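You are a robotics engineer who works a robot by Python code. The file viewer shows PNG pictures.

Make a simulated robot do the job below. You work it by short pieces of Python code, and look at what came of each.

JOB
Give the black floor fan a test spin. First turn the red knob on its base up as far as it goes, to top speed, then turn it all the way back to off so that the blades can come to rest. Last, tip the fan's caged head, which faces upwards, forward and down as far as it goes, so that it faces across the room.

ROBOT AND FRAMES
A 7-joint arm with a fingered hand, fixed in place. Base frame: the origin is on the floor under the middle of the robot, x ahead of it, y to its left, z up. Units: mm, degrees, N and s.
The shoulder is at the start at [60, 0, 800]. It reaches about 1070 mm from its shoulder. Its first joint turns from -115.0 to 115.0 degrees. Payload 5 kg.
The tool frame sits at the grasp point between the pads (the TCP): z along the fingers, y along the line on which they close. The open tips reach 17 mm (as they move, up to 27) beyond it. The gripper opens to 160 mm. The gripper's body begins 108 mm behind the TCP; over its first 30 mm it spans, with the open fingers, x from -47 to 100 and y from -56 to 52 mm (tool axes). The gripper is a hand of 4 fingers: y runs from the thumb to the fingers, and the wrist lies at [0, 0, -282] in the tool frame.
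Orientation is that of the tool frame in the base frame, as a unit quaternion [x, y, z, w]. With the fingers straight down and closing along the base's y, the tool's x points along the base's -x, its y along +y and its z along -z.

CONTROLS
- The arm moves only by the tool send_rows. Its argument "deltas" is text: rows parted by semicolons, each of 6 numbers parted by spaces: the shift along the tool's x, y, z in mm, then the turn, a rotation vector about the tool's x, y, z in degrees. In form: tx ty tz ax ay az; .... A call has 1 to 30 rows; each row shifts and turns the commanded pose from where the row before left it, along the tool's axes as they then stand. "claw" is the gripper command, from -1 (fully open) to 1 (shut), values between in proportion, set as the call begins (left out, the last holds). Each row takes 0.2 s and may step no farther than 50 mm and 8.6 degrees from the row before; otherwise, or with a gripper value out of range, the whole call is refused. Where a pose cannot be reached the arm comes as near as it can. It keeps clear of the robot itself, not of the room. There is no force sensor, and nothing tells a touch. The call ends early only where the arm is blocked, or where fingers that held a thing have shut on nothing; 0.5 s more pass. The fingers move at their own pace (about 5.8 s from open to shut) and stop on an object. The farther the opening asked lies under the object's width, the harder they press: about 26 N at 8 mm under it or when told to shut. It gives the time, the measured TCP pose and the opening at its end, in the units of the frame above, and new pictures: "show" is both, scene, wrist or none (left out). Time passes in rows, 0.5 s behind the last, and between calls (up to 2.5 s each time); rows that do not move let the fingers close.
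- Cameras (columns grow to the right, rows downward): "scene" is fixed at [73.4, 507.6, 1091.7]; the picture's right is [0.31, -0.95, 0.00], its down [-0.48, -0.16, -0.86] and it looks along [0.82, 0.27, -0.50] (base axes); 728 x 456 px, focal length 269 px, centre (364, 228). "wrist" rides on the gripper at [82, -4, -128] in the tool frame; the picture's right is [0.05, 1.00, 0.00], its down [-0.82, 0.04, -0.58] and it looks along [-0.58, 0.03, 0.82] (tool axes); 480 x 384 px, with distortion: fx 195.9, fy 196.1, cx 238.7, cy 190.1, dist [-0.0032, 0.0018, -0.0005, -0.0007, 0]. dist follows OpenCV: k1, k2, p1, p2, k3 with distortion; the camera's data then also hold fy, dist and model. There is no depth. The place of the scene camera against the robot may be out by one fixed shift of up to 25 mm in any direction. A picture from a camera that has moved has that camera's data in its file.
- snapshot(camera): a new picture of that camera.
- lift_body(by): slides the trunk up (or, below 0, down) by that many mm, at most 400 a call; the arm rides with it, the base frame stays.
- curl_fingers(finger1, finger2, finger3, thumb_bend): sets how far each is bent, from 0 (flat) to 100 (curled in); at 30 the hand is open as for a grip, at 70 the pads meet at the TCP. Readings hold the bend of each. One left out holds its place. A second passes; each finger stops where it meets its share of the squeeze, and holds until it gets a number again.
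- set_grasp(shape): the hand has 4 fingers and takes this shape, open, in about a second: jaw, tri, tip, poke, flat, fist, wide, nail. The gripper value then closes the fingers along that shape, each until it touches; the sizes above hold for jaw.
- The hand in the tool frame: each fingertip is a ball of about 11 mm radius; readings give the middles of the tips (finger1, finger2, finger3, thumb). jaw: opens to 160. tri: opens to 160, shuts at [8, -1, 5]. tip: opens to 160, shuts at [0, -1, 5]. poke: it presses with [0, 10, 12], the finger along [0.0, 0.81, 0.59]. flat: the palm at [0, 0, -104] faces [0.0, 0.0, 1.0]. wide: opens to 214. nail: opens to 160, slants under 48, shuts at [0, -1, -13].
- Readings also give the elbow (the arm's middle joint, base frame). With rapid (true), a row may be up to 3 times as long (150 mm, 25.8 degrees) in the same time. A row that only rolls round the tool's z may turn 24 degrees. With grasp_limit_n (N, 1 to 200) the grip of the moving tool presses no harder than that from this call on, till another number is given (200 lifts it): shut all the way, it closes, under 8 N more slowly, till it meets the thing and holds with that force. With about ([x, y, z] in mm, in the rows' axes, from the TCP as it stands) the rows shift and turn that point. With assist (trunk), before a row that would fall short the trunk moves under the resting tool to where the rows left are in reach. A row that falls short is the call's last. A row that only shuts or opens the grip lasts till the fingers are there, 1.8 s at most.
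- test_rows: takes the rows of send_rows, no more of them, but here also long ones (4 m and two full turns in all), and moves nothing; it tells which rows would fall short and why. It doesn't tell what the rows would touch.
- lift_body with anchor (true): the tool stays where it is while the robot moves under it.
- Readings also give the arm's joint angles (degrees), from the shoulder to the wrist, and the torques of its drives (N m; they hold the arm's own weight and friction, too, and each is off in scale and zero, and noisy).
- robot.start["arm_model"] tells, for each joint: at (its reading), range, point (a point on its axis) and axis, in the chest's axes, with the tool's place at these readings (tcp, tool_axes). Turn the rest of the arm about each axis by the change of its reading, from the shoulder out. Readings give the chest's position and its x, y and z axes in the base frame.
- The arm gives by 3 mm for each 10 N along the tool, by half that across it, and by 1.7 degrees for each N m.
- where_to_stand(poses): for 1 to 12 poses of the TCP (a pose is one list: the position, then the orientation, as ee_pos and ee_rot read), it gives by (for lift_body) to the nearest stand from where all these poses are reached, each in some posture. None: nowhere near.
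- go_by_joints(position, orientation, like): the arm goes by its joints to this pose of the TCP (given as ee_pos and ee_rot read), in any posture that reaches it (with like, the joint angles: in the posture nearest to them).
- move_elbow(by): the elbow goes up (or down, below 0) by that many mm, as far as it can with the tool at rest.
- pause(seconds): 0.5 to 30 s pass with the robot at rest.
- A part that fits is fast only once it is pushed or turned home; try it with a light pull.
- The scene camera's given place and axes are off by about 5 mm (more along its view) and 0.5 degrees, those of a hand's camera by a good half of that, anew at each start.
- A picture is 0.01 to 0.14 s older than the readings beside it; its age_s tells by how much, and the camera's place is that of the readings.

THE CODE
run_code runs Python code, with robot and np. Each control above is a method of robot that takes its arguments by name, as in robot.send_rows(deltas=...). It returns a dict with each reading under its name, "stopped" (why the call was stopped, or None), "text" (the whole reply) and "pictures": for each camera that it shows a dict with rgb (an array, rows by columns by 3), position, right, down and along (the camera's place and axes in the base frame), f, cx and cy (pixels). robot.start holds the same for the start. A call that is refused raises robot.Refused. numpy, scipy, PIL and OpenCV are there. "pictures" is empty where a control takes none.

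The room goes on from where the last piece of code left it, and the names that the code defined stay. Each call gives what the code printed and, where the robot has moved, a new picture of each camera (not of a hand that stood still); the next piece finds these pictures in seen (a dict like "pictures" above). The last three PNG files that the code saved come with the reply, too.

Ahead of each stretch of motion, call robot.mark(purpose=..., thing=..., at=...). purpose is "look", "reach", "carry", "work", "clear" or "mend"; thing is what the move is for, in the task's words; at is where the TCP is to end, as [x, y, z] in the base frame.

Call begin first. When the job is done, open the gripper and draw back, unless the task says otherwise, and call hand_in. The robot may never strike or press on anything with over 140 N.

Request:
begin()

```text
The code runs in /workdir/runs/start0.
clock: 0.0
ee_pos: [318.4, 472.6, 674.7]
ee_rot: [0.0, 1.0, 0.0, 0.0]
grip_width: 159.9
shape: jaw
bend: [30.0, 30.0, 30.0, 30.0]
fingertips: [[29.8, 89.7, 7.8], [0.0, 90.5, 7.0], [-30.9, 90.0, 6.9], [0.4, -91.1, 3.9]]
joint angles: [-51.1, 23.6, 12.7, 100.2, -24.3, 66.7, -42.1]
joint torques: [-0.49, -22.28, 2.35, -11.22, 0.26, -0.06, -0.08]
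elbow: [172.8, 151.0, 1137.5]
trunk travel left (down, up): [-409.0, 581.0]
chest position: [-0.4, -0.8, 799.9]
chest axes: [[1.0, -0.0002, 0.0], [0.0002, 1.0, -0.0002], [0.0, 0.0002, 1.0]]
at 0 s; pictures: scene, wrist
```

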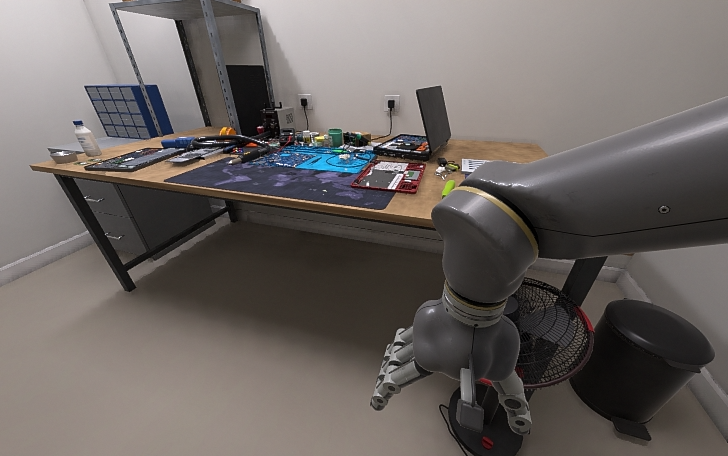

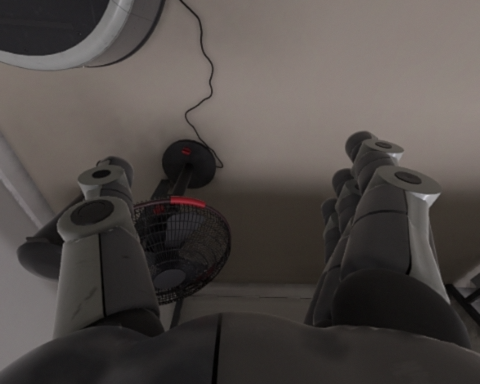

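```python
import numpy as np, cv2, json
from PIL import Image
from scipy.spatial.transform import Rotation as R
s=robot.start
print({k:(v if k not in('pictures',) else None) for k,v in s.items()})
for k,p in s['pictures'].items():
    print(k,{a:b for a,b in p.items() if a!='rgb'})
def crop(p,box,z,name):
    im=Image.fromarray(np.asarray(p['rgb']).astype(np.uint8)).crop(box)
    im=im.resize((im.width*z,im.height*z),Image.LANCZOS); im.save(name)
crop(s['pictures']['scene'],(400,240,728,456),4,'a.png')
crop(s['pictures']['wrist'],(100,110,280,330),5,'b.png')
```

```text
{'stopped': None, 'text': 'clock: 0.0\nee_pos: [318.4, 472.6, 674.7]\nee_rot: [0.0, 1.0, 0.0, 0.0]\ngrip_width: 159.9\nshape: jaw\nbend: [30.0, 30.0, 30.0, 30.0]\nfingertips: [[29.8, 89.7, 7.8], [0.0, 90.5, 7.0], [-30.9, 90.0, 6.9], [0.4, -91.1, 3.9]]\njoint angles: [-51.1, 23.6, 12.7, 100.2, -24.3, 66.7, -42.1]\njoint torques: [-0.49, -22.28, 2.35, -11.22, 0.26, -0.06, -0.08]\nelbow: [172.8, 151.0, 1137.5]\ntrunk travel left (down, up): [-409.0, 581.0]\nchest position: [-0.4, -0.8, 799.9]\nchest axes: [[1.0, -0.0002, 0.0], [0.0002, 1.0, -0.0002], [0.0, 0.0002, 1.0]]', 'clock': 0.0, 'ee_pos': [318.4, 472.6, 674.7], 'ee_rot': [0.0, 1.0, 0.0, 0.0], 'grip_width': 159.9, 'shape': 'jaw', 'bend': [30.0, 30.0, 30.0, 30.0], 'fingertips': [[29.8, 89.7, 7.8], [0.0, 90.5, 7.0], [-30.9, 90.0, 6.9], [0.4, -91.1, 3.9]], 'joint angles': [-51.1, 23.6, 12.7, 100.2, -24.3, 66.7, -42.1], 'joint torques': [-0.49, -22.28, 2.35, -11.22, 0.26, -0.06, -0.08], 'elbow': [172.8, 151.0, 1137.5], 'trunk travel left (down, up)': [-409.0, 581.0], 'chest position': [-0.4, -0.8, 799.9], 'chest axes': [[1.0, -0.0002, 0.0], [0.0002, 1.0, -0.0002], [0.0, 0.0002, 1.0]], 'pictures': None, 'arm_model': {'at': [-51.1, 23.62, 12.75, 100.19, -24.27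, 66.71, -42.09], 'range': [[-112.0, 112.0], [-18.0, 155.0], [-147.0, 147.0], [2.0, 147.0], [-164.0, 164.0], [-164.0, 164.0], [-172.0, 172.0]], 'point': [[60.0, -0.2, -99.9], [60.0, -0.2, 0.1], [89.2, 36.0, 106.4], [172.7, 153.3, 339.1], [227.8, 267.6, 303.3], [318.4, 472.4, 157.3], [318.4, 472.4, 87.3]], 'axis': [[0.0, 0.0002, -1.0], [-0.7782, 0.628, 0.0001], [0.2515, 0.3116, 0.9163], [-0.886, 0.4552, 0.0885], [0.3389, 0.7659, -0.5464], [-0.6425, 0.5807, -0.4999], [-0.0001, 0.0003, -1.0]], 'slides': [False, False, False, False, False, False, False], 'tcp': [318.4, 472.5, -124.5], 'tool_axes': [[-1.0, 0.0002, 0.0001], [0.0002, 1.0, 0.0003], [-0.0001, 0.0003, -1.0]]}}
scene {'position': array([  73.4,  507.6, 1091.7]), 'right': array([ 0.3107, -0.9505,  0.    ]), 'down': array([-0.4794, -0.1567, -0.8635]), 'along': array([ 0.8208,  0.2683, -0.5044]), 'f': 268.8, 'cx': 364.0, 'cy': 228.0, 'age_s': 0.103}
wrist {'position': array([236.2, 468.9, 803.4]), 'right': array([-0.0502,  0.9988, -0.0019]), 'down': array([0.8149, 0.042 , 0.578 ]), 'along': array([ 0.5774,  0.0274, -0.816 ]), 'f': 195.9, 'cx': 238.7, 'cy': 190.1, 'fy': 196.1, 'dist': array([-0.0032,  0.0018, -0.0005, -0.0007,  0.    ]), 'model': 'radial', 'age_s': 0.016}
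at 0 s; pictures: a.png, b.png
```

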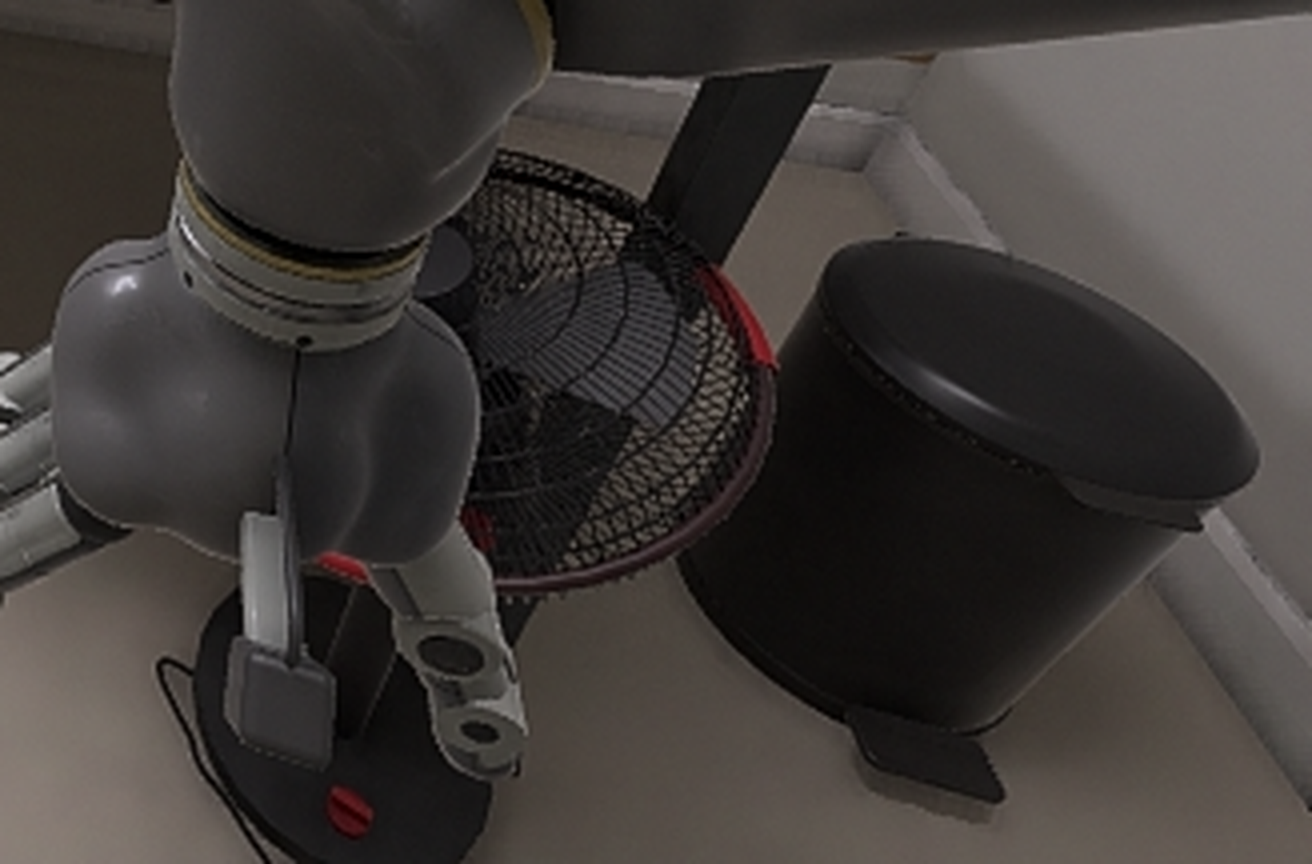

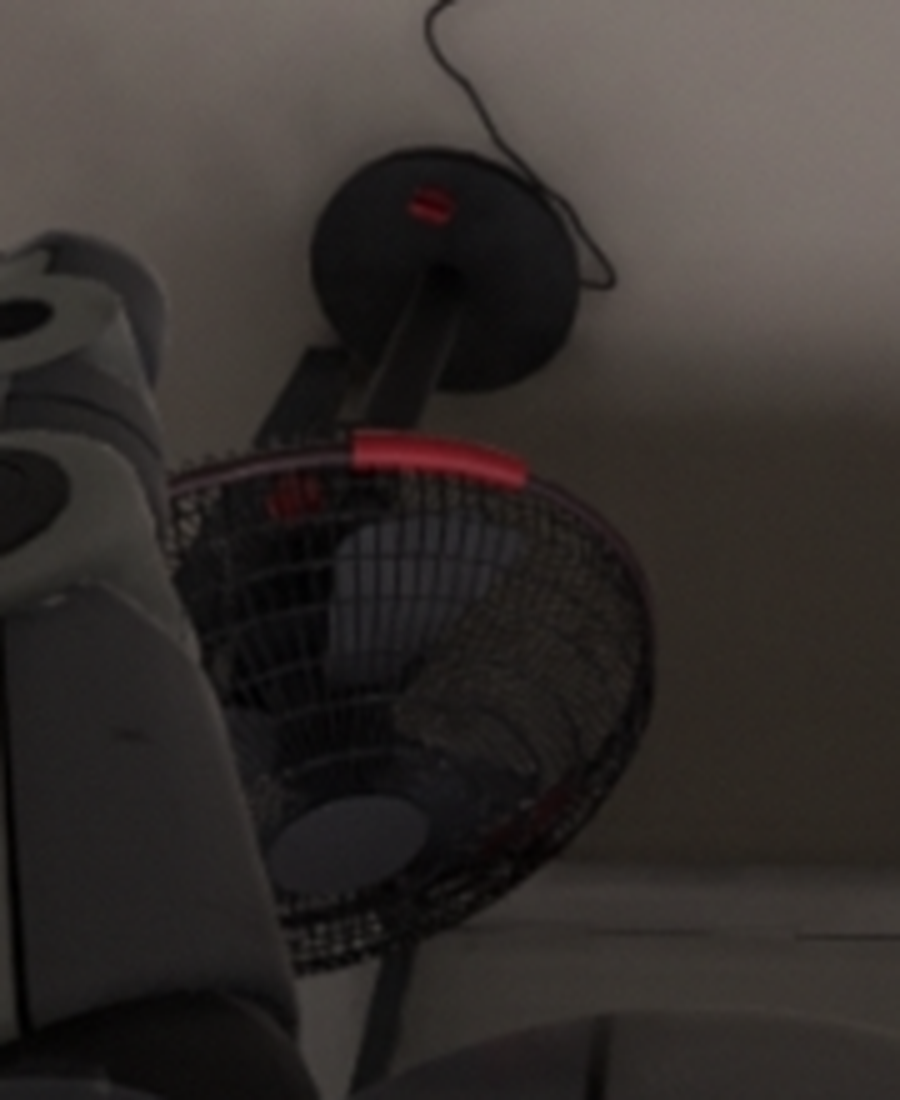

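```python
def ray(p,u,v):
    if 'dist' in p:
        K=np.array([[p['f'],0,p['cx']],[0,p['fy'],p['cy']],[0,0,1]])
        x,y=cv2.undistortPoints(np.array([[[u,v]]],float),K,np.array(p['dist']))[0,0]
    else: x,y=(u-p['cx'])/p['f'],(v-p['cy'])/p['f']
    d=p['along']+x*p['right']+y*p['down']
    return np.array(p['position']),d/np.linalg.norm(d)
def proj(p,X):
    X=np.atleast_2d(X)-p['position']
    c=np.stack([X@p['right'],X@p['down'],X@p['along']],1)
    if 'dist' in p:
        K=np.array([[p['f'],0,p['cx']],[0,p['fy'],p['cy']],[0,0,1]])
        return cv2.projectPoints(c,np.zeros(3),np.zeros(3),K,np.array(p['dist']))[0][:,0]
    return np.stack([p['cx']+p['f']*c[:,0]/c[:,2],p['cy']+p['f']*c[:,1]/c[:,2]],1)
def tri(*rs):
    A=np.zeros((3,3));b=np.zeros(3)
    for o,d in rs:
        M=np.eye(3)-np.outer(d,d);A+=M;b+=M@o
    X=np.linalg.solve(A,b)
    return X,[np.linalg.norm(np.cross(X-o,d)) for o,d in rs]
def onz(r,z):
    o,d=r;return o+d*(z-o[2])/d[2]
np.set_printoptions(precision=2,suppress=True)
S0=s['pictures']['scene'];W0=s['pictures']['wrist']
print('knob',tri(ray(S0,487,442.3),ray(W0,185.7,150.5)))
print('hub',tri(ray(S0,400+420/4,240+258/4),ray(W0,100+350/5,110+845/5)))
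print('red clip end',tri(ray(S0,400+375/4,240+575/4),ray(W0,100+353/5,110+450/5)))
print('red 2',tri(ray(S0,400+470/4,240+530/4),ray(W0,100+295/5,110+497/5)))
for u,v in [(430,148),(311,260),(580,290),(480,392),(330,345)]:
    print(onz(ray(W0,100+u/5,110+v/5),25))
for u,v in [(195,680),(490,800),(240,590),(300,850)]:
    print(onz(ray(S0,400+u/4,240+v/4),25))
def enh(p,box,z,name,g=0.6):
    a=np.asarray(p['rgb']).astype(float)/255
    a=(a**g*255).astype(np.uint8)
    im=Image.fromarray(a).crop(box);im=im.resize((im.width*z,im.height*z),Image.BICUBIC); im.save(name)
enh(S0,(0,0,728,456),2,'a.png',0.8)
enh(W0,(150,130,230,210),12,'b.png')
enh(S0,(440,390,540,456),12,'c.png')
```

```text
knob (array([ 695.62,  196.9 , -193.31]), [np.float64(4.305637310402085), np.float64(4.305637310402183)])
hub (array([708.18, 310.98, 531.7 ]), [np.float64(8.858804034792959), np.float64(8.858804034792978)])
red clip end (array([497.81, 336.75, 478.33]), [np.float64(1.513415358494887), np.float64(1.5134153584949754)])
red 2 (array([684.69, 216.17, 297.29]), [np.float64(4.58477081525198), np.float64(4.584770815252187)])
[543.88 265.52  25.  ]
[652.54 149.52  25.  ]
[670.43 386.7   25.  ]
[787.61 288.1   25.  ]
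[741.04 151.76  25.  ]
[655.37 372.94  25.  ]
[636.62 133.49  25.  ]
[752.48 335.39  25.  ]
[550.97 285.59  25.  ]
at 0 s; pictures: a.png, b.png, c.png
```

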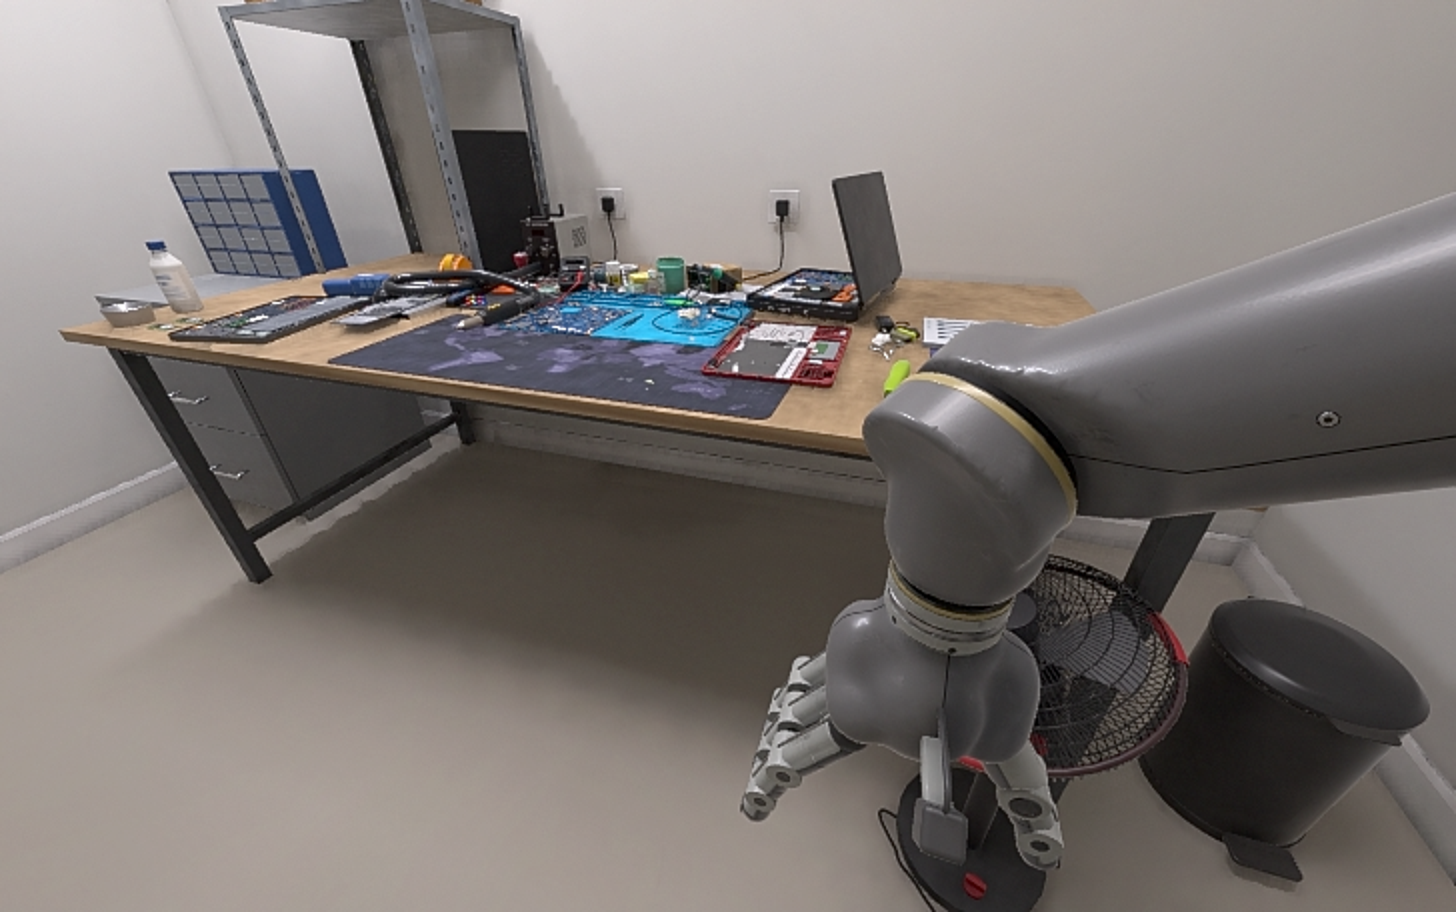

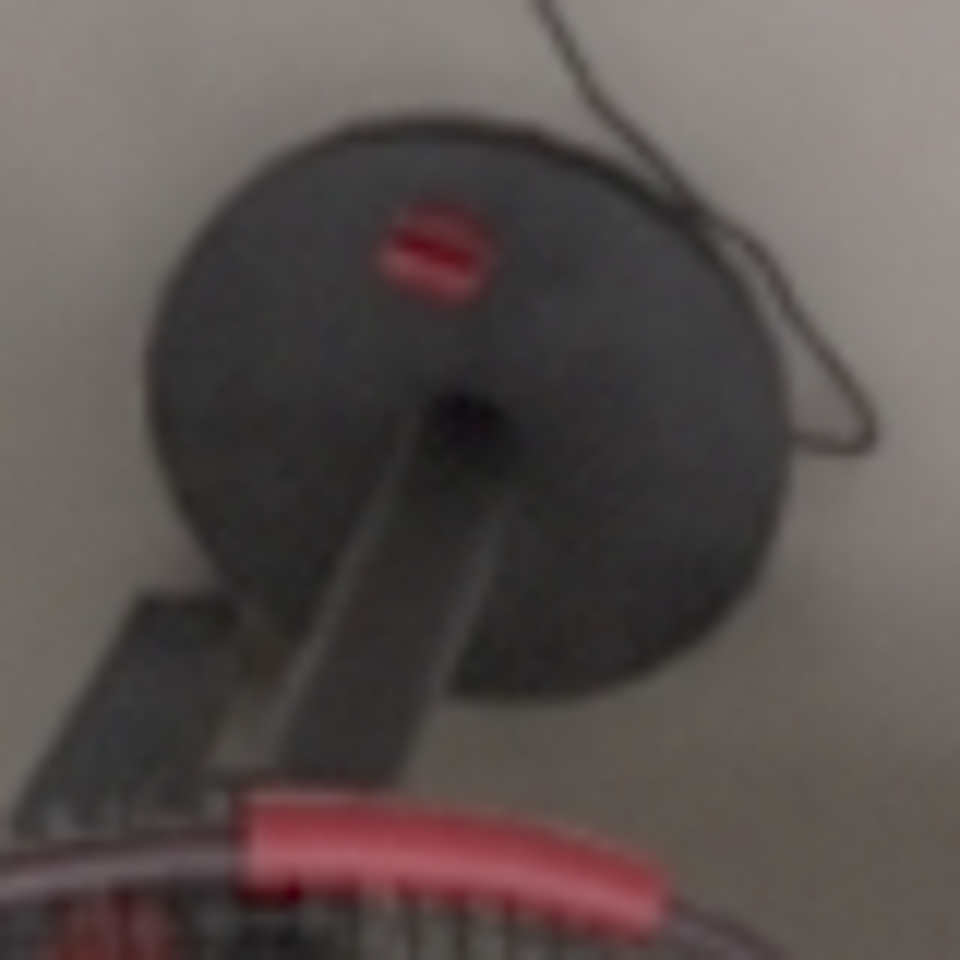

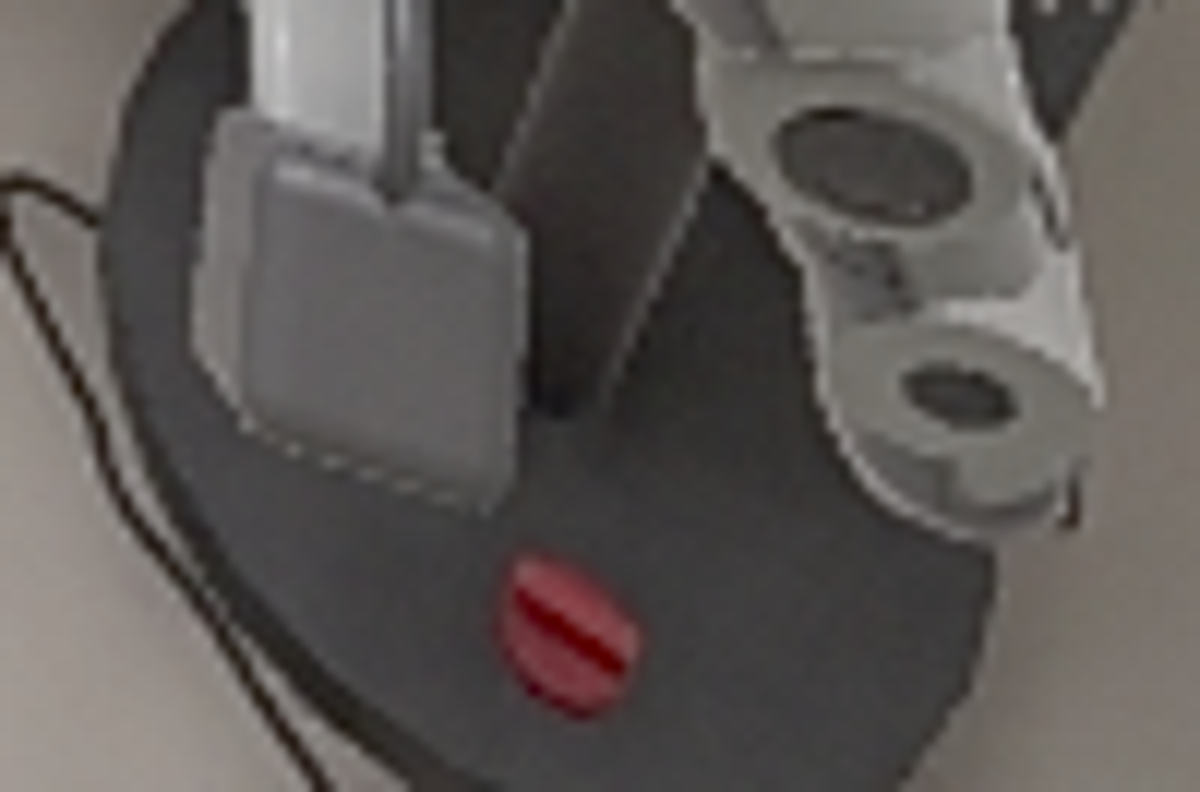

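```python
from scipy.optimize import least_squares
am=s['arm_model']
AT=np.array(am['at']);PT=np.array(am['point']);AX=np.array(am['axis']);AX/=np.linalg.norm(AX,axis=1)[:,None];RNG=np.array(am['range'])
TA=np.array(am['tool_axes']).T
def fk(q,cz=799.9):
    Rm=np.eye(3);t=np.zeros(3);pts=[];Ts=[]
    c=np.array([-0.2,-0.3,cz-0.5])
    for i in range(7):
        pts.append(Rm@PT[i]+t+c)
        Ri=R.from_rotvec(AX[i]*np.radians(q[i]-AT[i])).as_matrix()
        t=t+Rm@(PT[i]-Ri@PT[i]);Rm=Rm@Ri;Ts.append((Rm,t+c))
    return Rm@np.array(am['tcp'])+t+c,Rm@TA,np.array(pts),Ts
print(fk(s['joint angles'])[:3])
sp=[(400+u/4-.5,240+v/4-.5) for u,v in [(770,400),(752,470),(700,530),(600,572),(500,585),(345,565),(740,310),(700,265),(650,215),(570,180),(500,165)]]
wp=[(100+u/5-.5,110+v/5-.5) for u,v in [(175,493),(260,465),(355,448),(440,452),(525,472),(590,520),(635,585),(652,660),(635,740),(590,810),(500,880),(400,920)]]
def circ_res(c,n,r,rays):
    out=[]
    for o,d in rays:
        t=((c-o)@n)/(d@n);out.append((np.linalg.norm(o+t*d-c)-r)/t*500)
    return out
rays=[ray(S0,*p) for p in sp]+[ray(W0,*p) for p in wp]
def nrm(a,b):
    n=np.array([a,b,1.]);return n/np.linalg.norm(n)
for z in (400,450,500,550,600):
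    f=least_squares(lambda x:circ_res(np.array([x[0],x[1],z]),nrm(x[2],x[3]),x[4],rays),[660,280,0,0,170])
    print(z,f.x,f.cost)
for z in (30,45,60): print(onz(ray(S0,487,442.3),z),onz(ray(W0,185.7,150.5),z))
for uv in [(163,5),(140,48),(100,66),(50,70)]: print('robot base',onz(ray(W0,*uv),0),onz(ray(W0,*uv),200))
for uv in [(33,166),(430,218),(545,155)]: print('table',onz(ray(S0,*uv),750))
print('leg',onz(ray(W0,163,179),0),onz(ray(S0,130,290),0))
print('bin',onz(ray(S0,570,380),0),onz(ray(S0,612,420),0),onz(ray(S0,650,440),20))
```

```text
(array([318.74, 471.91, 674.99]), array([[-1.,  0.,  0.],
       [ 0.,  1.,  0.],
       [-0.,  0., -1.]]), array([[  59.8 ,   -0.5 ,  699.5 ],
       [  59.8 ,   -0.5 ,  799.5 ],
       [  88.98,   35.67,  905.82],
       [ 172.46,  152.89, 1138.56],
       [ 227.66,  267.15, 1102.77],
       [ 318.48,  471.86,  956.79],
       [ 318.55,  471.85,  886.79]]))
400 [788.71 266.28  -0.11   0.29 210.29] 186.36703772397573
450 [730.71 284.02  -0.07   0.34 195.02] 122.24606670810499
500 [672.76 301.56  -0.03   0.4  180.01] 104.47454234503613
550 [614.94 318.87   0.02   0.46 165.23] 180.31657177450816
600 [557.38 335.88   0.07   0.54 150.68] 445.72771326383355
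[590.33 248.08  30.  ] [590.07 260.52  30.  ]
[583.03 251.75  45.  ] [583.2  264.56  45.  ]
[575.72 255.42  60.  ] [576.34 268.6   60.  ]
robot base [134.67 234.22   0.  ] [159.95 292.64 200.  ]
robot base [244.34 139.58   0.  ] [242.31 221.56 200.  ]
robot base [302.69 -11.43   0.  ] [286.14 108.15 200.  ]
robot base [ 323.96 -190.79    0.  ] [302.11 -26.56 200.  ]
table [ 687.75 2158.72  750.  ]
table [735.36 537.08 750.  ]
table [1542.29   90.84  750.  ]
leg [758.01 127.08   0.  ] [ 755.74 2151.74    0.  ]
bin [939.8  -95.88   0.  ] [ 818.31 -194.03    0.  ] [ 772.49 -275.86   20.  ]
at 0 s; pictures: none, as the robot has not moved
```

```python
robot.mark(purpose="reach",thing="red knob on the fan's base",at=[318,473,325])
r=robot.lift_body(by=-350)
print(r['text'])
```

```text
clock: 4.8
ee_pos: [318.6, 471.9, 325.6]
ee_rot: [0.0, 1.0, 0.0, 0.0]
grip_width: 159.9
shape: jaw
bend: [30.0, 30.0, 30.0, 30.0]
fingertips: [[29.8, 89.7, 7.8], [0.0, 90.5, 7.0], [-30.9, 90.0, 6.9], [0.4, -91.1, 3.9]]
joint angles: [-50.9, 23.6, 13.0, 100.1, -24.4, 66.9, -42.1]
joint torques: [0.11, -21.71, 2.6, -10.07, 0.31, -0.23, -0.08]
elbow: [170.8, 155.9, 791.0]
trunk travel left (down, up): [-59.0, 931.0]
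chest position: [-1.0, 1.0, 449.6]
chest axes: [[1.0, 0.0, 0.0], [0.0, 1.0, -0.0002], [0.0, 0.0002, 1.0]]
at 5 s; pictures: scene, wrist
```

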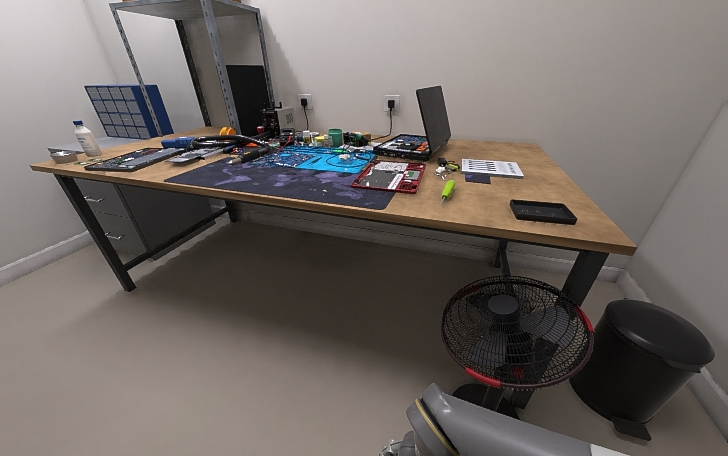

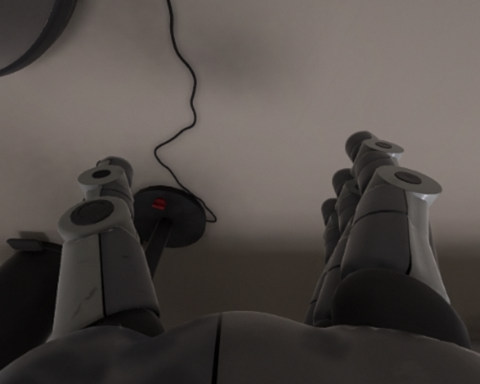

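```python
def snap(cam,n=6):
    ps=[robot.snapshot(camera=cam)['pictures'][cam] for i in range(n)]
    p=dict(ps[0]);p['rgb']=np.mean([np.asarray(q['rgb'],float) for q in ps],0);return p
S1=snap('scene');W1=snap('wrist')
enh(S1,(430,265,610,415),7,'a.png',0.55)
enh(W1,(120,175,220,275),10,'b.png',0.55)
print({a:b for a,b in W1.items() if a!='rgb'})
print(robot.snapshot(camera='scene')['text'])
```

```text
{'position': array([236.7, 467. , 453.2]), 'right': array([-0.05,  1.  ,  0.  ]), 'down': array([0.82, 0.04, 0.58]), 'along': array([ 0.58,  0.03, -0.82]), 'f': 195.9, 'cx': 238.7, 'cy': 190.1, 'fy': 196.1, 'dist': array([-0.,  0., -0., -0.,  0.]), 'model': 'radial', 'age_s': 0.049}
taken
at 5 s; pictures: a.png, b.png
```

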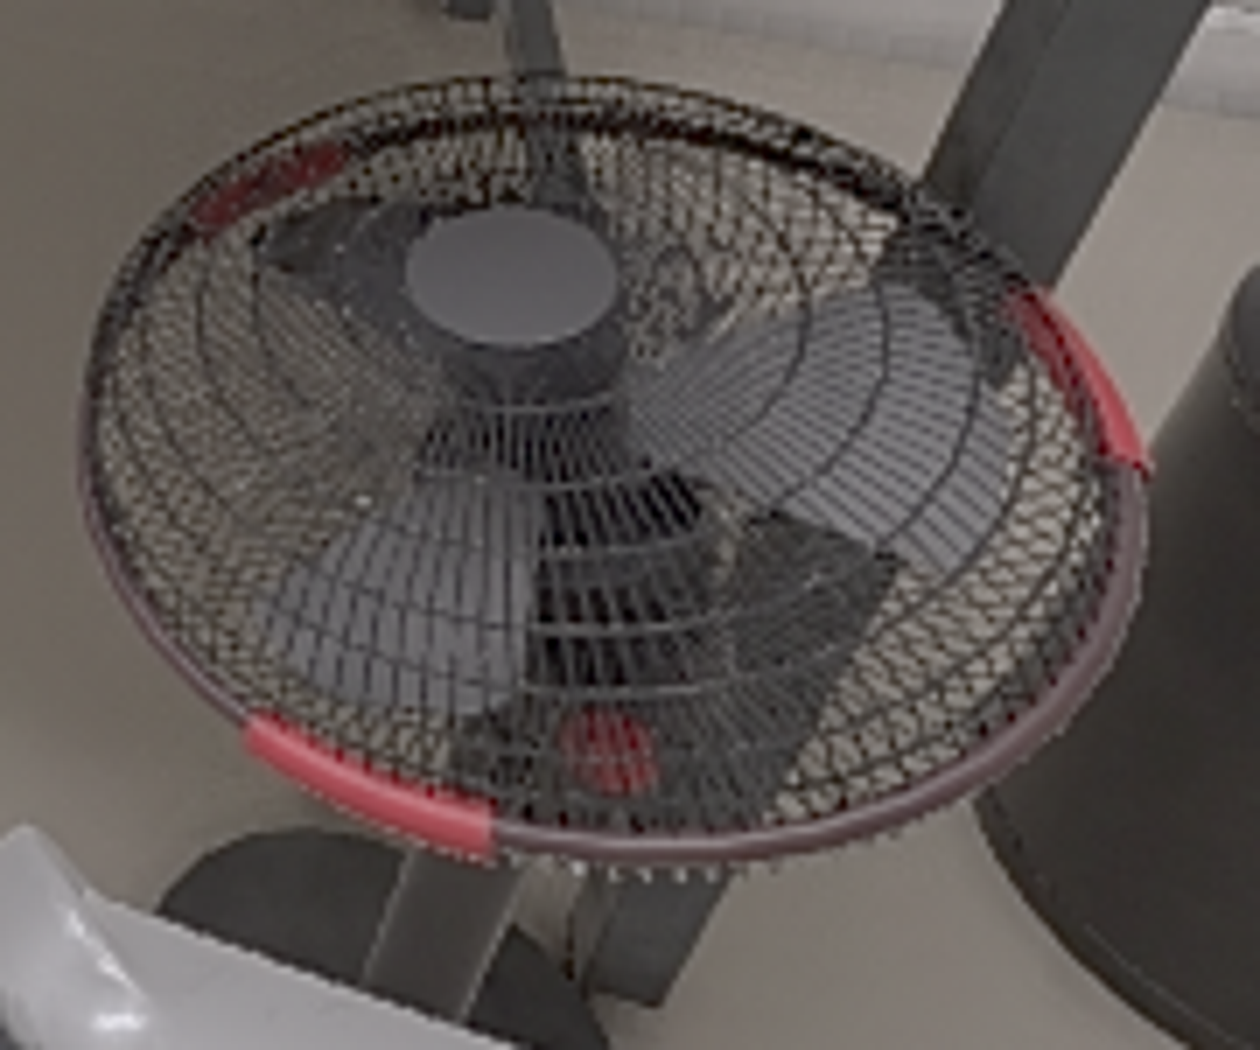

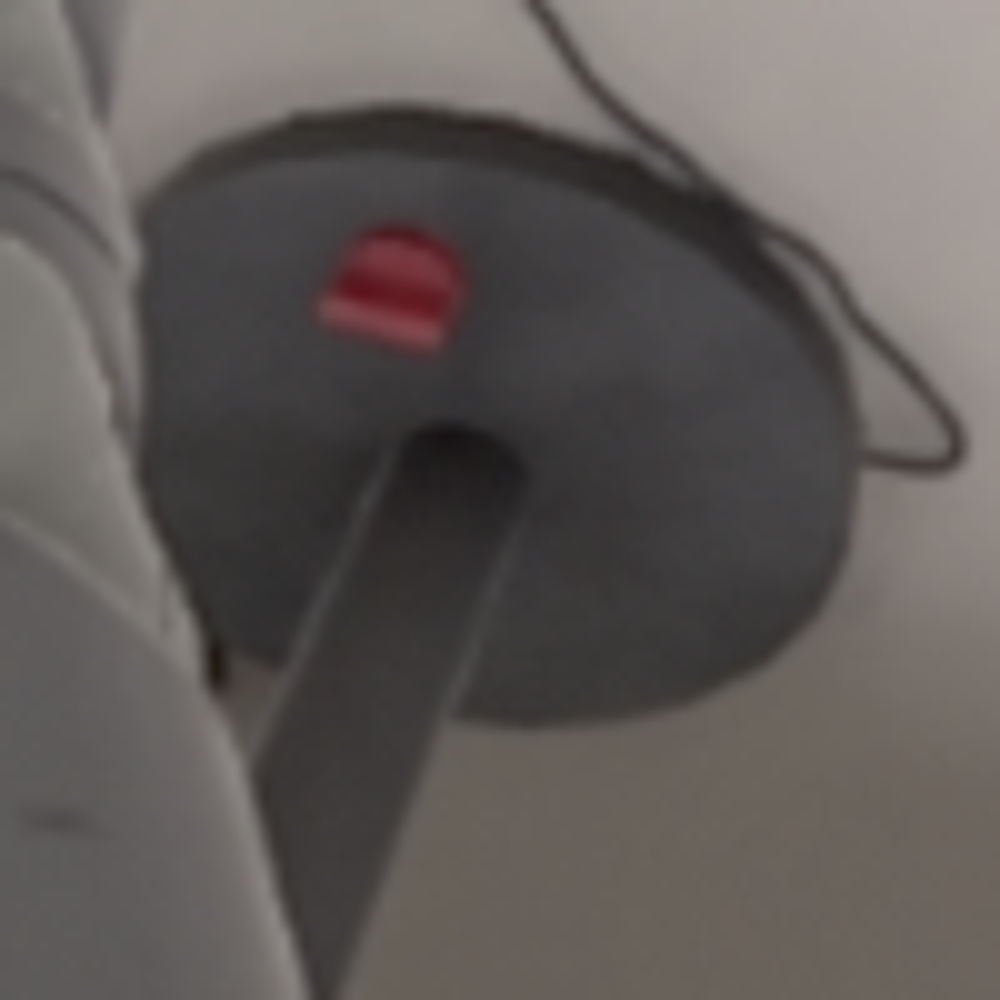

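```python
def px(box,z): return lambda u,v:(box[0]+u/z,box[1]+v/z)
a1=px((430,265),7);b1=px((120,175),10);b0=px((150,130),12);b00=px((100,110),5)
print('bar end -y',tri(ray(W1,*b1(320,305)),ray(W0,*b0(380,260))))
print('bar end +y',tri(ray(W1,*b1(443,338)),ray(W0,*b0(475,292))))
print('col foot',tri(ray(W1,*b1(465,428)),ray(W0,*b0(470,398))))
print('cord',tri(ray(W1,*b1(960,450)),ray(W0,*b0(872,432))))
for z in (45,55,65): print(z,onz(ray(W1,*b1(320,305)),z),onz(ray(W1,*b1(443,338)),z))
rb=[ray(W1,*b1(*p)) for p in [(160,190),(280,120),(400,103),(550,128),(660,172),(780,258)]]+[ray(W0,*b0(*p)) for p in [(250,182),(420,115),(560,137),(680,205)]]
f=least_squares(lambda x:circ_res(np.array([x[0],x[1],0]),nrm(0,0),x[2],rb),[660,280,120]);print('base',f.x,f.cost)
sp=[a1(*p) for p in [(85,450),(105,545),(170,655),(255,733),(370,795),(490,832),(650,848),(800,833),(950,780),(1070,685),(1125,570),(1125,465),(1085,375),(1020,295),(850,178),(700,132),(550,118),(440,127),(345,155),(200,225)]]
wp=[b00(*p) for p in [(175,493),(260,465),(355,448),(440,452),(525,472),(590,520),(635,585),(652,660)]]
rays=[ray(S1,*p) for p in sp]+[ray(W0,*p) for p in wp]
for z in (400,450,480,500,520,550):
    f=least_squares(lambda x:circ_res(np.array([x[0],x[1],z]),nrm(x[2],x[3]),x[4],rays),[660,280,0,0,170])
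    g=least_squares(lambda x:circ_res(np.array([x[0],x[1],z]),nrm(x[2],x[3]),x[4],rays[:len(sp)]),[660,280,0,0,170])
    print(z,f.x,f.cost,g.x,g.cost)
print('clip ends',tri(ray(S1,*a1(490,832)),ray(W0,*b00(355,448))),tri(ray(S1,*a1(255,733)),ray(W0,*b00(527,472))))
print('hub',tri(ray(S1,*a1(512,277)),ray(W0,*b00(350,845))))
print('red2',tri(ray(S1,*a1(610,750)),ray(W0,*b00(295,497))))
for z in (200,250,300,350,400): print(onz(ray(S1,*a1(610,750)),z),onz(ray(W0,*b00(295,497)),z))
```

```text
bar end -y (array([593.29, 245.69,  37.37]), [np.float64(0.8293315801216196), np.float64(0.8293315801214651)])
bar end +y (array([603.59, 277.71,  37.53]), [np.float64(0.6147170844224263), np.float64(0.6147170844225648)])
col foot (array([657.46, 267.66,  16.54]), [np.float64(1.856351369847295), np.float64(1.8563513698473293)])
cord (array([668.26, 416.78,   7.62]), [np.float64(1.2549581203277833), np.float64(1.2549581203278621)])
45 [587.16 250.45  45.  ] [597.26 281.65  45.  ]
55 [578.57 255.76  55.  ] [588.43 286.19  55.  ]
65 [569.99 261.06  65.  ] [579.6  290.73  65.  ]
base [668.86 269.46 116.78] 3.018152371404403
400 [771.42 262.02   0.05   0.38 209.3 ] 154.17808415609574 [766.35 258.29  -0.     0.42 203.73] 2.2308742607120795
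450 [718.94 280.45   0.04   0.41 193.54] 112.38392321396677 [716.26 276.31  -0.     0.42 189.  ] 2.2308742607120498
480 [687.42 291.57   0.03   0.42 184.08] 102.54963618538665 [686.21 287.12  -0.     0.42 180.17] 2.2308742607119396
500 [666.38 299.02   0.03   0.44 177.77] 104.5902291697656 [666.17 294.33  -0.     0.42 174.27] 2.2308742607119334
520 [645.33 306.5    0.02   0.45 171.48] 115.12133250798385 [646.14 301.54  -0.     0.42 168.38] 2.2308742607120795
550 [613.73 317.78   0.01   0.48 162.09] 150.61645871561697 [616.08 312.35  -0.     0.42 159.55] 2.230874260711973
clip ends (array([573.82, 295.68, 379.08]), [np.float64(4.9970972220658325), np.float64(4.997097222065976)]) (array([521.79, 399.78, 462.96]), [np.float64(7.702011983359991), np.float64(7.702011983360116)])
hub (array([701.75, 315.18, 535.48]), [np.float64(6.781673593300446), np.float64(6.781673593300256)])
red2 (array([684.74, 216.8 , 297.78]), [np.float64(3.981761013385144), np.float64(3.9817610133854773)])
[756.14 178.32 200.  ] [775.79 170.73 200.  ]
[717.86 196.78 250.  ] [731.07 195.44 250.  ]
[679.57 215.24 300.  ] [686.36 220.15 300.  ]
[641.29 233.71 350.  ] [641.65 244.85 350.  ]
[603.01 252.17 400.  ] [596.94 269.56 400.  ]
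at 5 s; pictures: none, as the robot has not moved
```

```python
cur={'p':np.array(r['ee_pos'],float),'R':R.from_quat(r['ee_rot'])}
R0=R.from_quat([0,1,0,0])
def rows_from(poses,p=None,Rc=None):
    p=cur['p'] if p is None else p;Rc=cur['R'] if Rc is None else Rc
    out=[]
    for q,Rq in poses:
        t=Rc.inv().apply(np.array(q)-p);a=(Rc.inv()*Rq).as_rotvec(degrees=True)
        out.append(' '.join('%.3f'%v for v in (*t,*a)));p=np.array(q,float);Rc=Rq
    return '; '.join(out)
def prof(n):
    w=np.array([min(1,(i+1)/2.5,(n-i)/2.5) for i in range(n)]);return np.cumsum(w)/w.sum()
def line(p1,R1,dp=40,da=7.5,p0=None,Ra=None):
    p0=cur['p'] if p0 is None else np.array(p0,float);Ra=cur['R'] if Ra is None else Ra
    p1=np.array(p1,float);rv=(Ra.inv()*R1).as_rotvec()
    L=np.linalg.norm(p1-p0);A=np.degrees(np.linalg.norm(rv));n=1
    while np.diff(np.r_[0,prof(n)]).max()*max(L/dp,A/da)>1:n+=1
    return [(p0+(p1-p0)*t,Ra*R.from_rotvec(rv*t)) for t in prof(n)]
def send(poses,**k):
    global r
    r=robot.send_rows(deltas=rows_from(poses),**k)
    print(r['text']);print('stopped',r['stopped'])
    e=np.array(r['ee_pos'])-poses[-1][0];ea=(R.from_quat(r['ee_rot'])*poses[-1][1].inv()).as_rotvec(degrees=True)
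    print('err',e,ea)
    if r['stopped']: cur.update(p=np.array(r['ee_pos'],float),R=R.from_quat(r['ee_rot']))
    else: cur.update(p=np.array(poses[-1][0],float),R=poses[-1][1])
    return r
Rl=R.from_euler('y',-55,degrees=True)*R0
P=line([420,280,350],Rl)
print(len(P),robot.test_rows(deltas=rows_from(P))['text'])
```

```text
9 every row is in reach
fingertips at the last pose, as now bent (base frame): [[408.0, 371.0, 321.0], [426.0, 371.0, 346.0], [443.0, 371.0, 370.0], [423.0, 189.0, 347.0]]
at 5 s; pictures: scene, wrist
```

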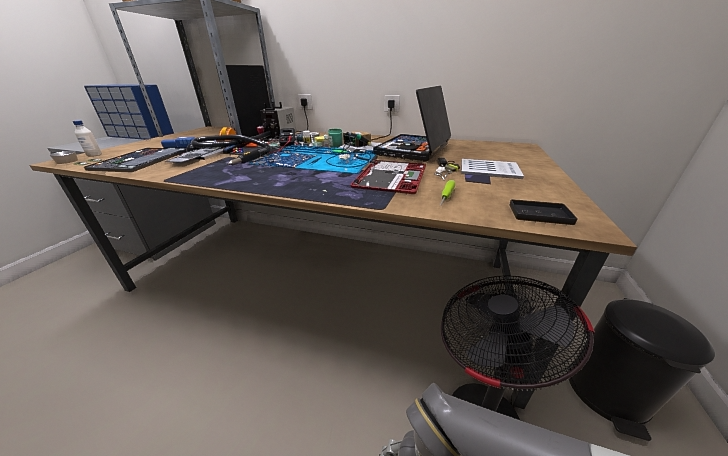

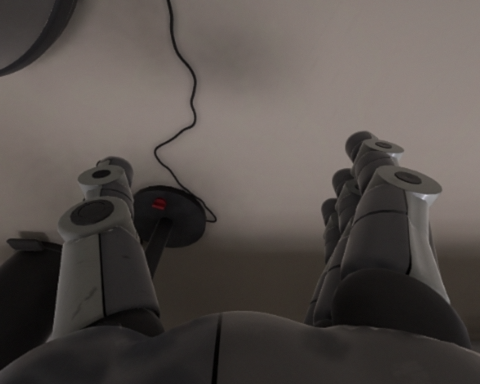

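```python
robot.mark(purpose="reach",thing="red knob on the fan's base",at=[420,280,325])
send(line([420,280,325],Rl))
W2=snap('wrist');S2=snap('scene')
def enh(p,box,z,name,g=0.6,pts=None,flip=False):
    a=np.asarray(p['rgb']).astype(float)/255
    a=(a**g*255).astype(np.uint8)
    im=Image.fromarray(a).crop(box);im=np.array(im.resize((im.width*z,im.height*z),Image.BICUBIC))
    if pts is not None:
        for u,v in proj(p,np.array(pts,float)):
            if abs(u)<3000 and abs(v)<3000: cv2.circle(im,(int((u-box[0])*z),int((v-box[1])*z)),2,(0,255,0),-1)
    if flip: im=im[::-1,::-1]
    Image.fromarray(im).save(name)
enh(W2,(0,0,480,384),3,'a.png',0.55)
```

```text
clock: 7.1
ee_pos: [418.3, 280.3, 324.5]
ee_rot: [-0.002, 0.887, 0.002, 0.461]
grip_width: 159.9
shape: jaw
bend: [30.0, 30.0, 30.0, 30.0]
fingertips: [[30.4, 90.0, 6.3], [0.7, 89.9, 6.4], [-29.6, 90.0, 5.6], [0.4, -91.1, 3.9]]
joint angles: [-67.4, 9.4, -2.2, 145.0, -109.5, 55.6, 43.5]
joint torques: [0.72, -12.7, 0.74, -7.9, -0.93, 1.33, -0.04]
elbow: [98.9, 95.6, 827.5]
joints allow a turn about the tool's z of: [130.0, -210.0]
trunk travel left (down, up): [-59.0, 931.0]
chest position: [-1.0, 1.0, 449.7]
chest axes: [[1.0, 0.0, 0.0], [0.0, 1.0, -0.0002], [0.0, 0.0002, 1.0]]
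stopped None
err [-1.7  0.3 -0.5] [0.1  0.08 0.31]
at 7 s; pictures: scene, wrist, a.png
```

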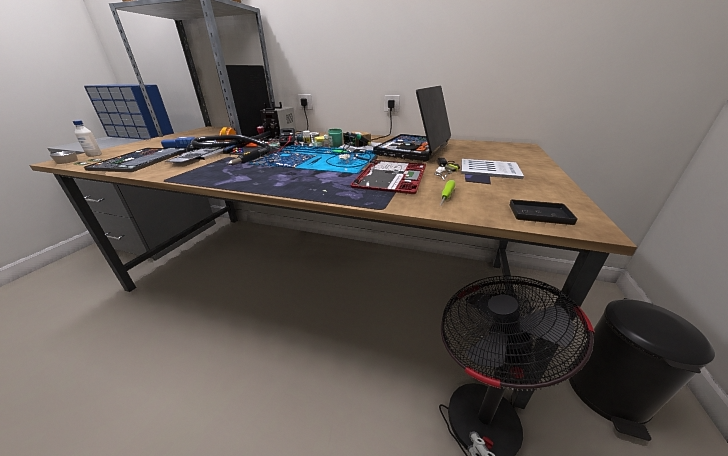

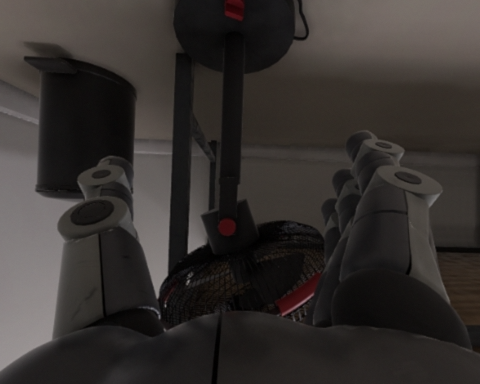

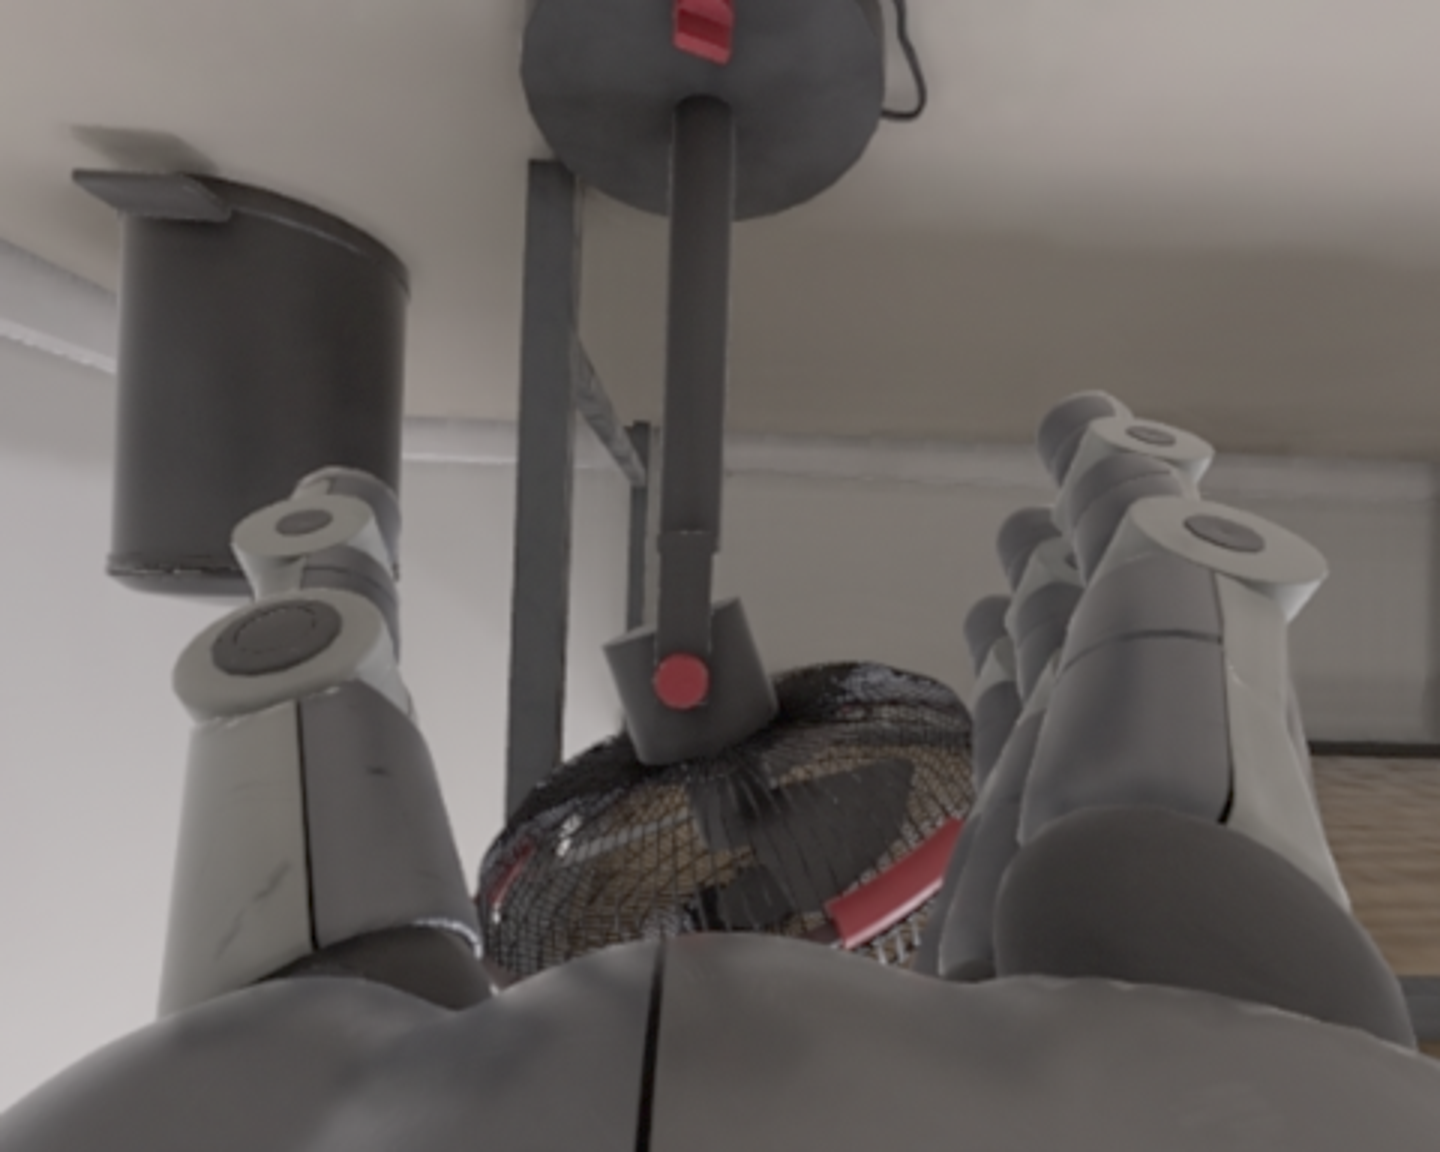

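```python
enh(W2,(150,165,335,325),7,'a.png',0.55)
enh(W2,(205,0,265,50),18,'b.png',0.55)
enh(S2,(440,385,540,456),12,'c.png',0.55)
c2=px((0,0),3)
print('pivot cap',tri(ray(W2,*c2(681,682)),ray(W0,*b00(295,497))),tri(ray(W2,*c2(681,682)),ray(S1,*a1(610,750))))
print('clip end',tri(ray(W2,*c2(835,926)),ray(W0,*b00(355,448))),tri(ray(W2,*c2(835,926)),ray(S1,*a1(490,832))))
print('bar end -y',tri(ray(W1,*b1(320,305)),ray(W0,*b0(380,260)),ray(W2,*c2(675,40))))
print('bar end +y',tri(ray(W1,*b1(443,338)),ray(W0,*b0(475,292)),ray(W2,*c2(728,57))))
print('col foot',tri(ray(W1,*b1(465,428)),ray(W0,*b0(470,398)),ray(W2,*c2(706,96))))
print(W2['position'])
```

```text
pivot cap (array([600.04, 269.11, 396.17]), [np.float64(1.3053290881735327), np.float64(1.305329088173523)]) (array([602.42, 261.52, 398.95]), [np.float64(9.1760765422365), np.float64(9.176076542236517)])
clip end (array([501.68, 337.43, 473.59]), [np.float64(0.6950890719420564), np.float64(0.6950890719420814)]) (array([500.6 , 329.95, 475.06]), [np.float64(8.183098233728492), np.float64(8.183098233728545)])
bar end -y (array([586.93, 250.9 ,  46.25]), [np.float64(0.6383158146402166), np.float64(3.426046402527133), np.float64(3.143401012080881)])
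bar end +y (array([599.19, 280.88,  42.96]), [np.float64(0.199445720951048), np.float64(2.561580075351231), np.float64(2.6546516022519064)])
col foot (array([654.6 , 269.56,  20.05]), [np.float64(1.3757709285877981), np.float64(2.610267034227367), np.float64(1.3357948970453075)])
[266.6 276.3 331.9]
at 7 s; pictures: a.png, b.png, c.png
```

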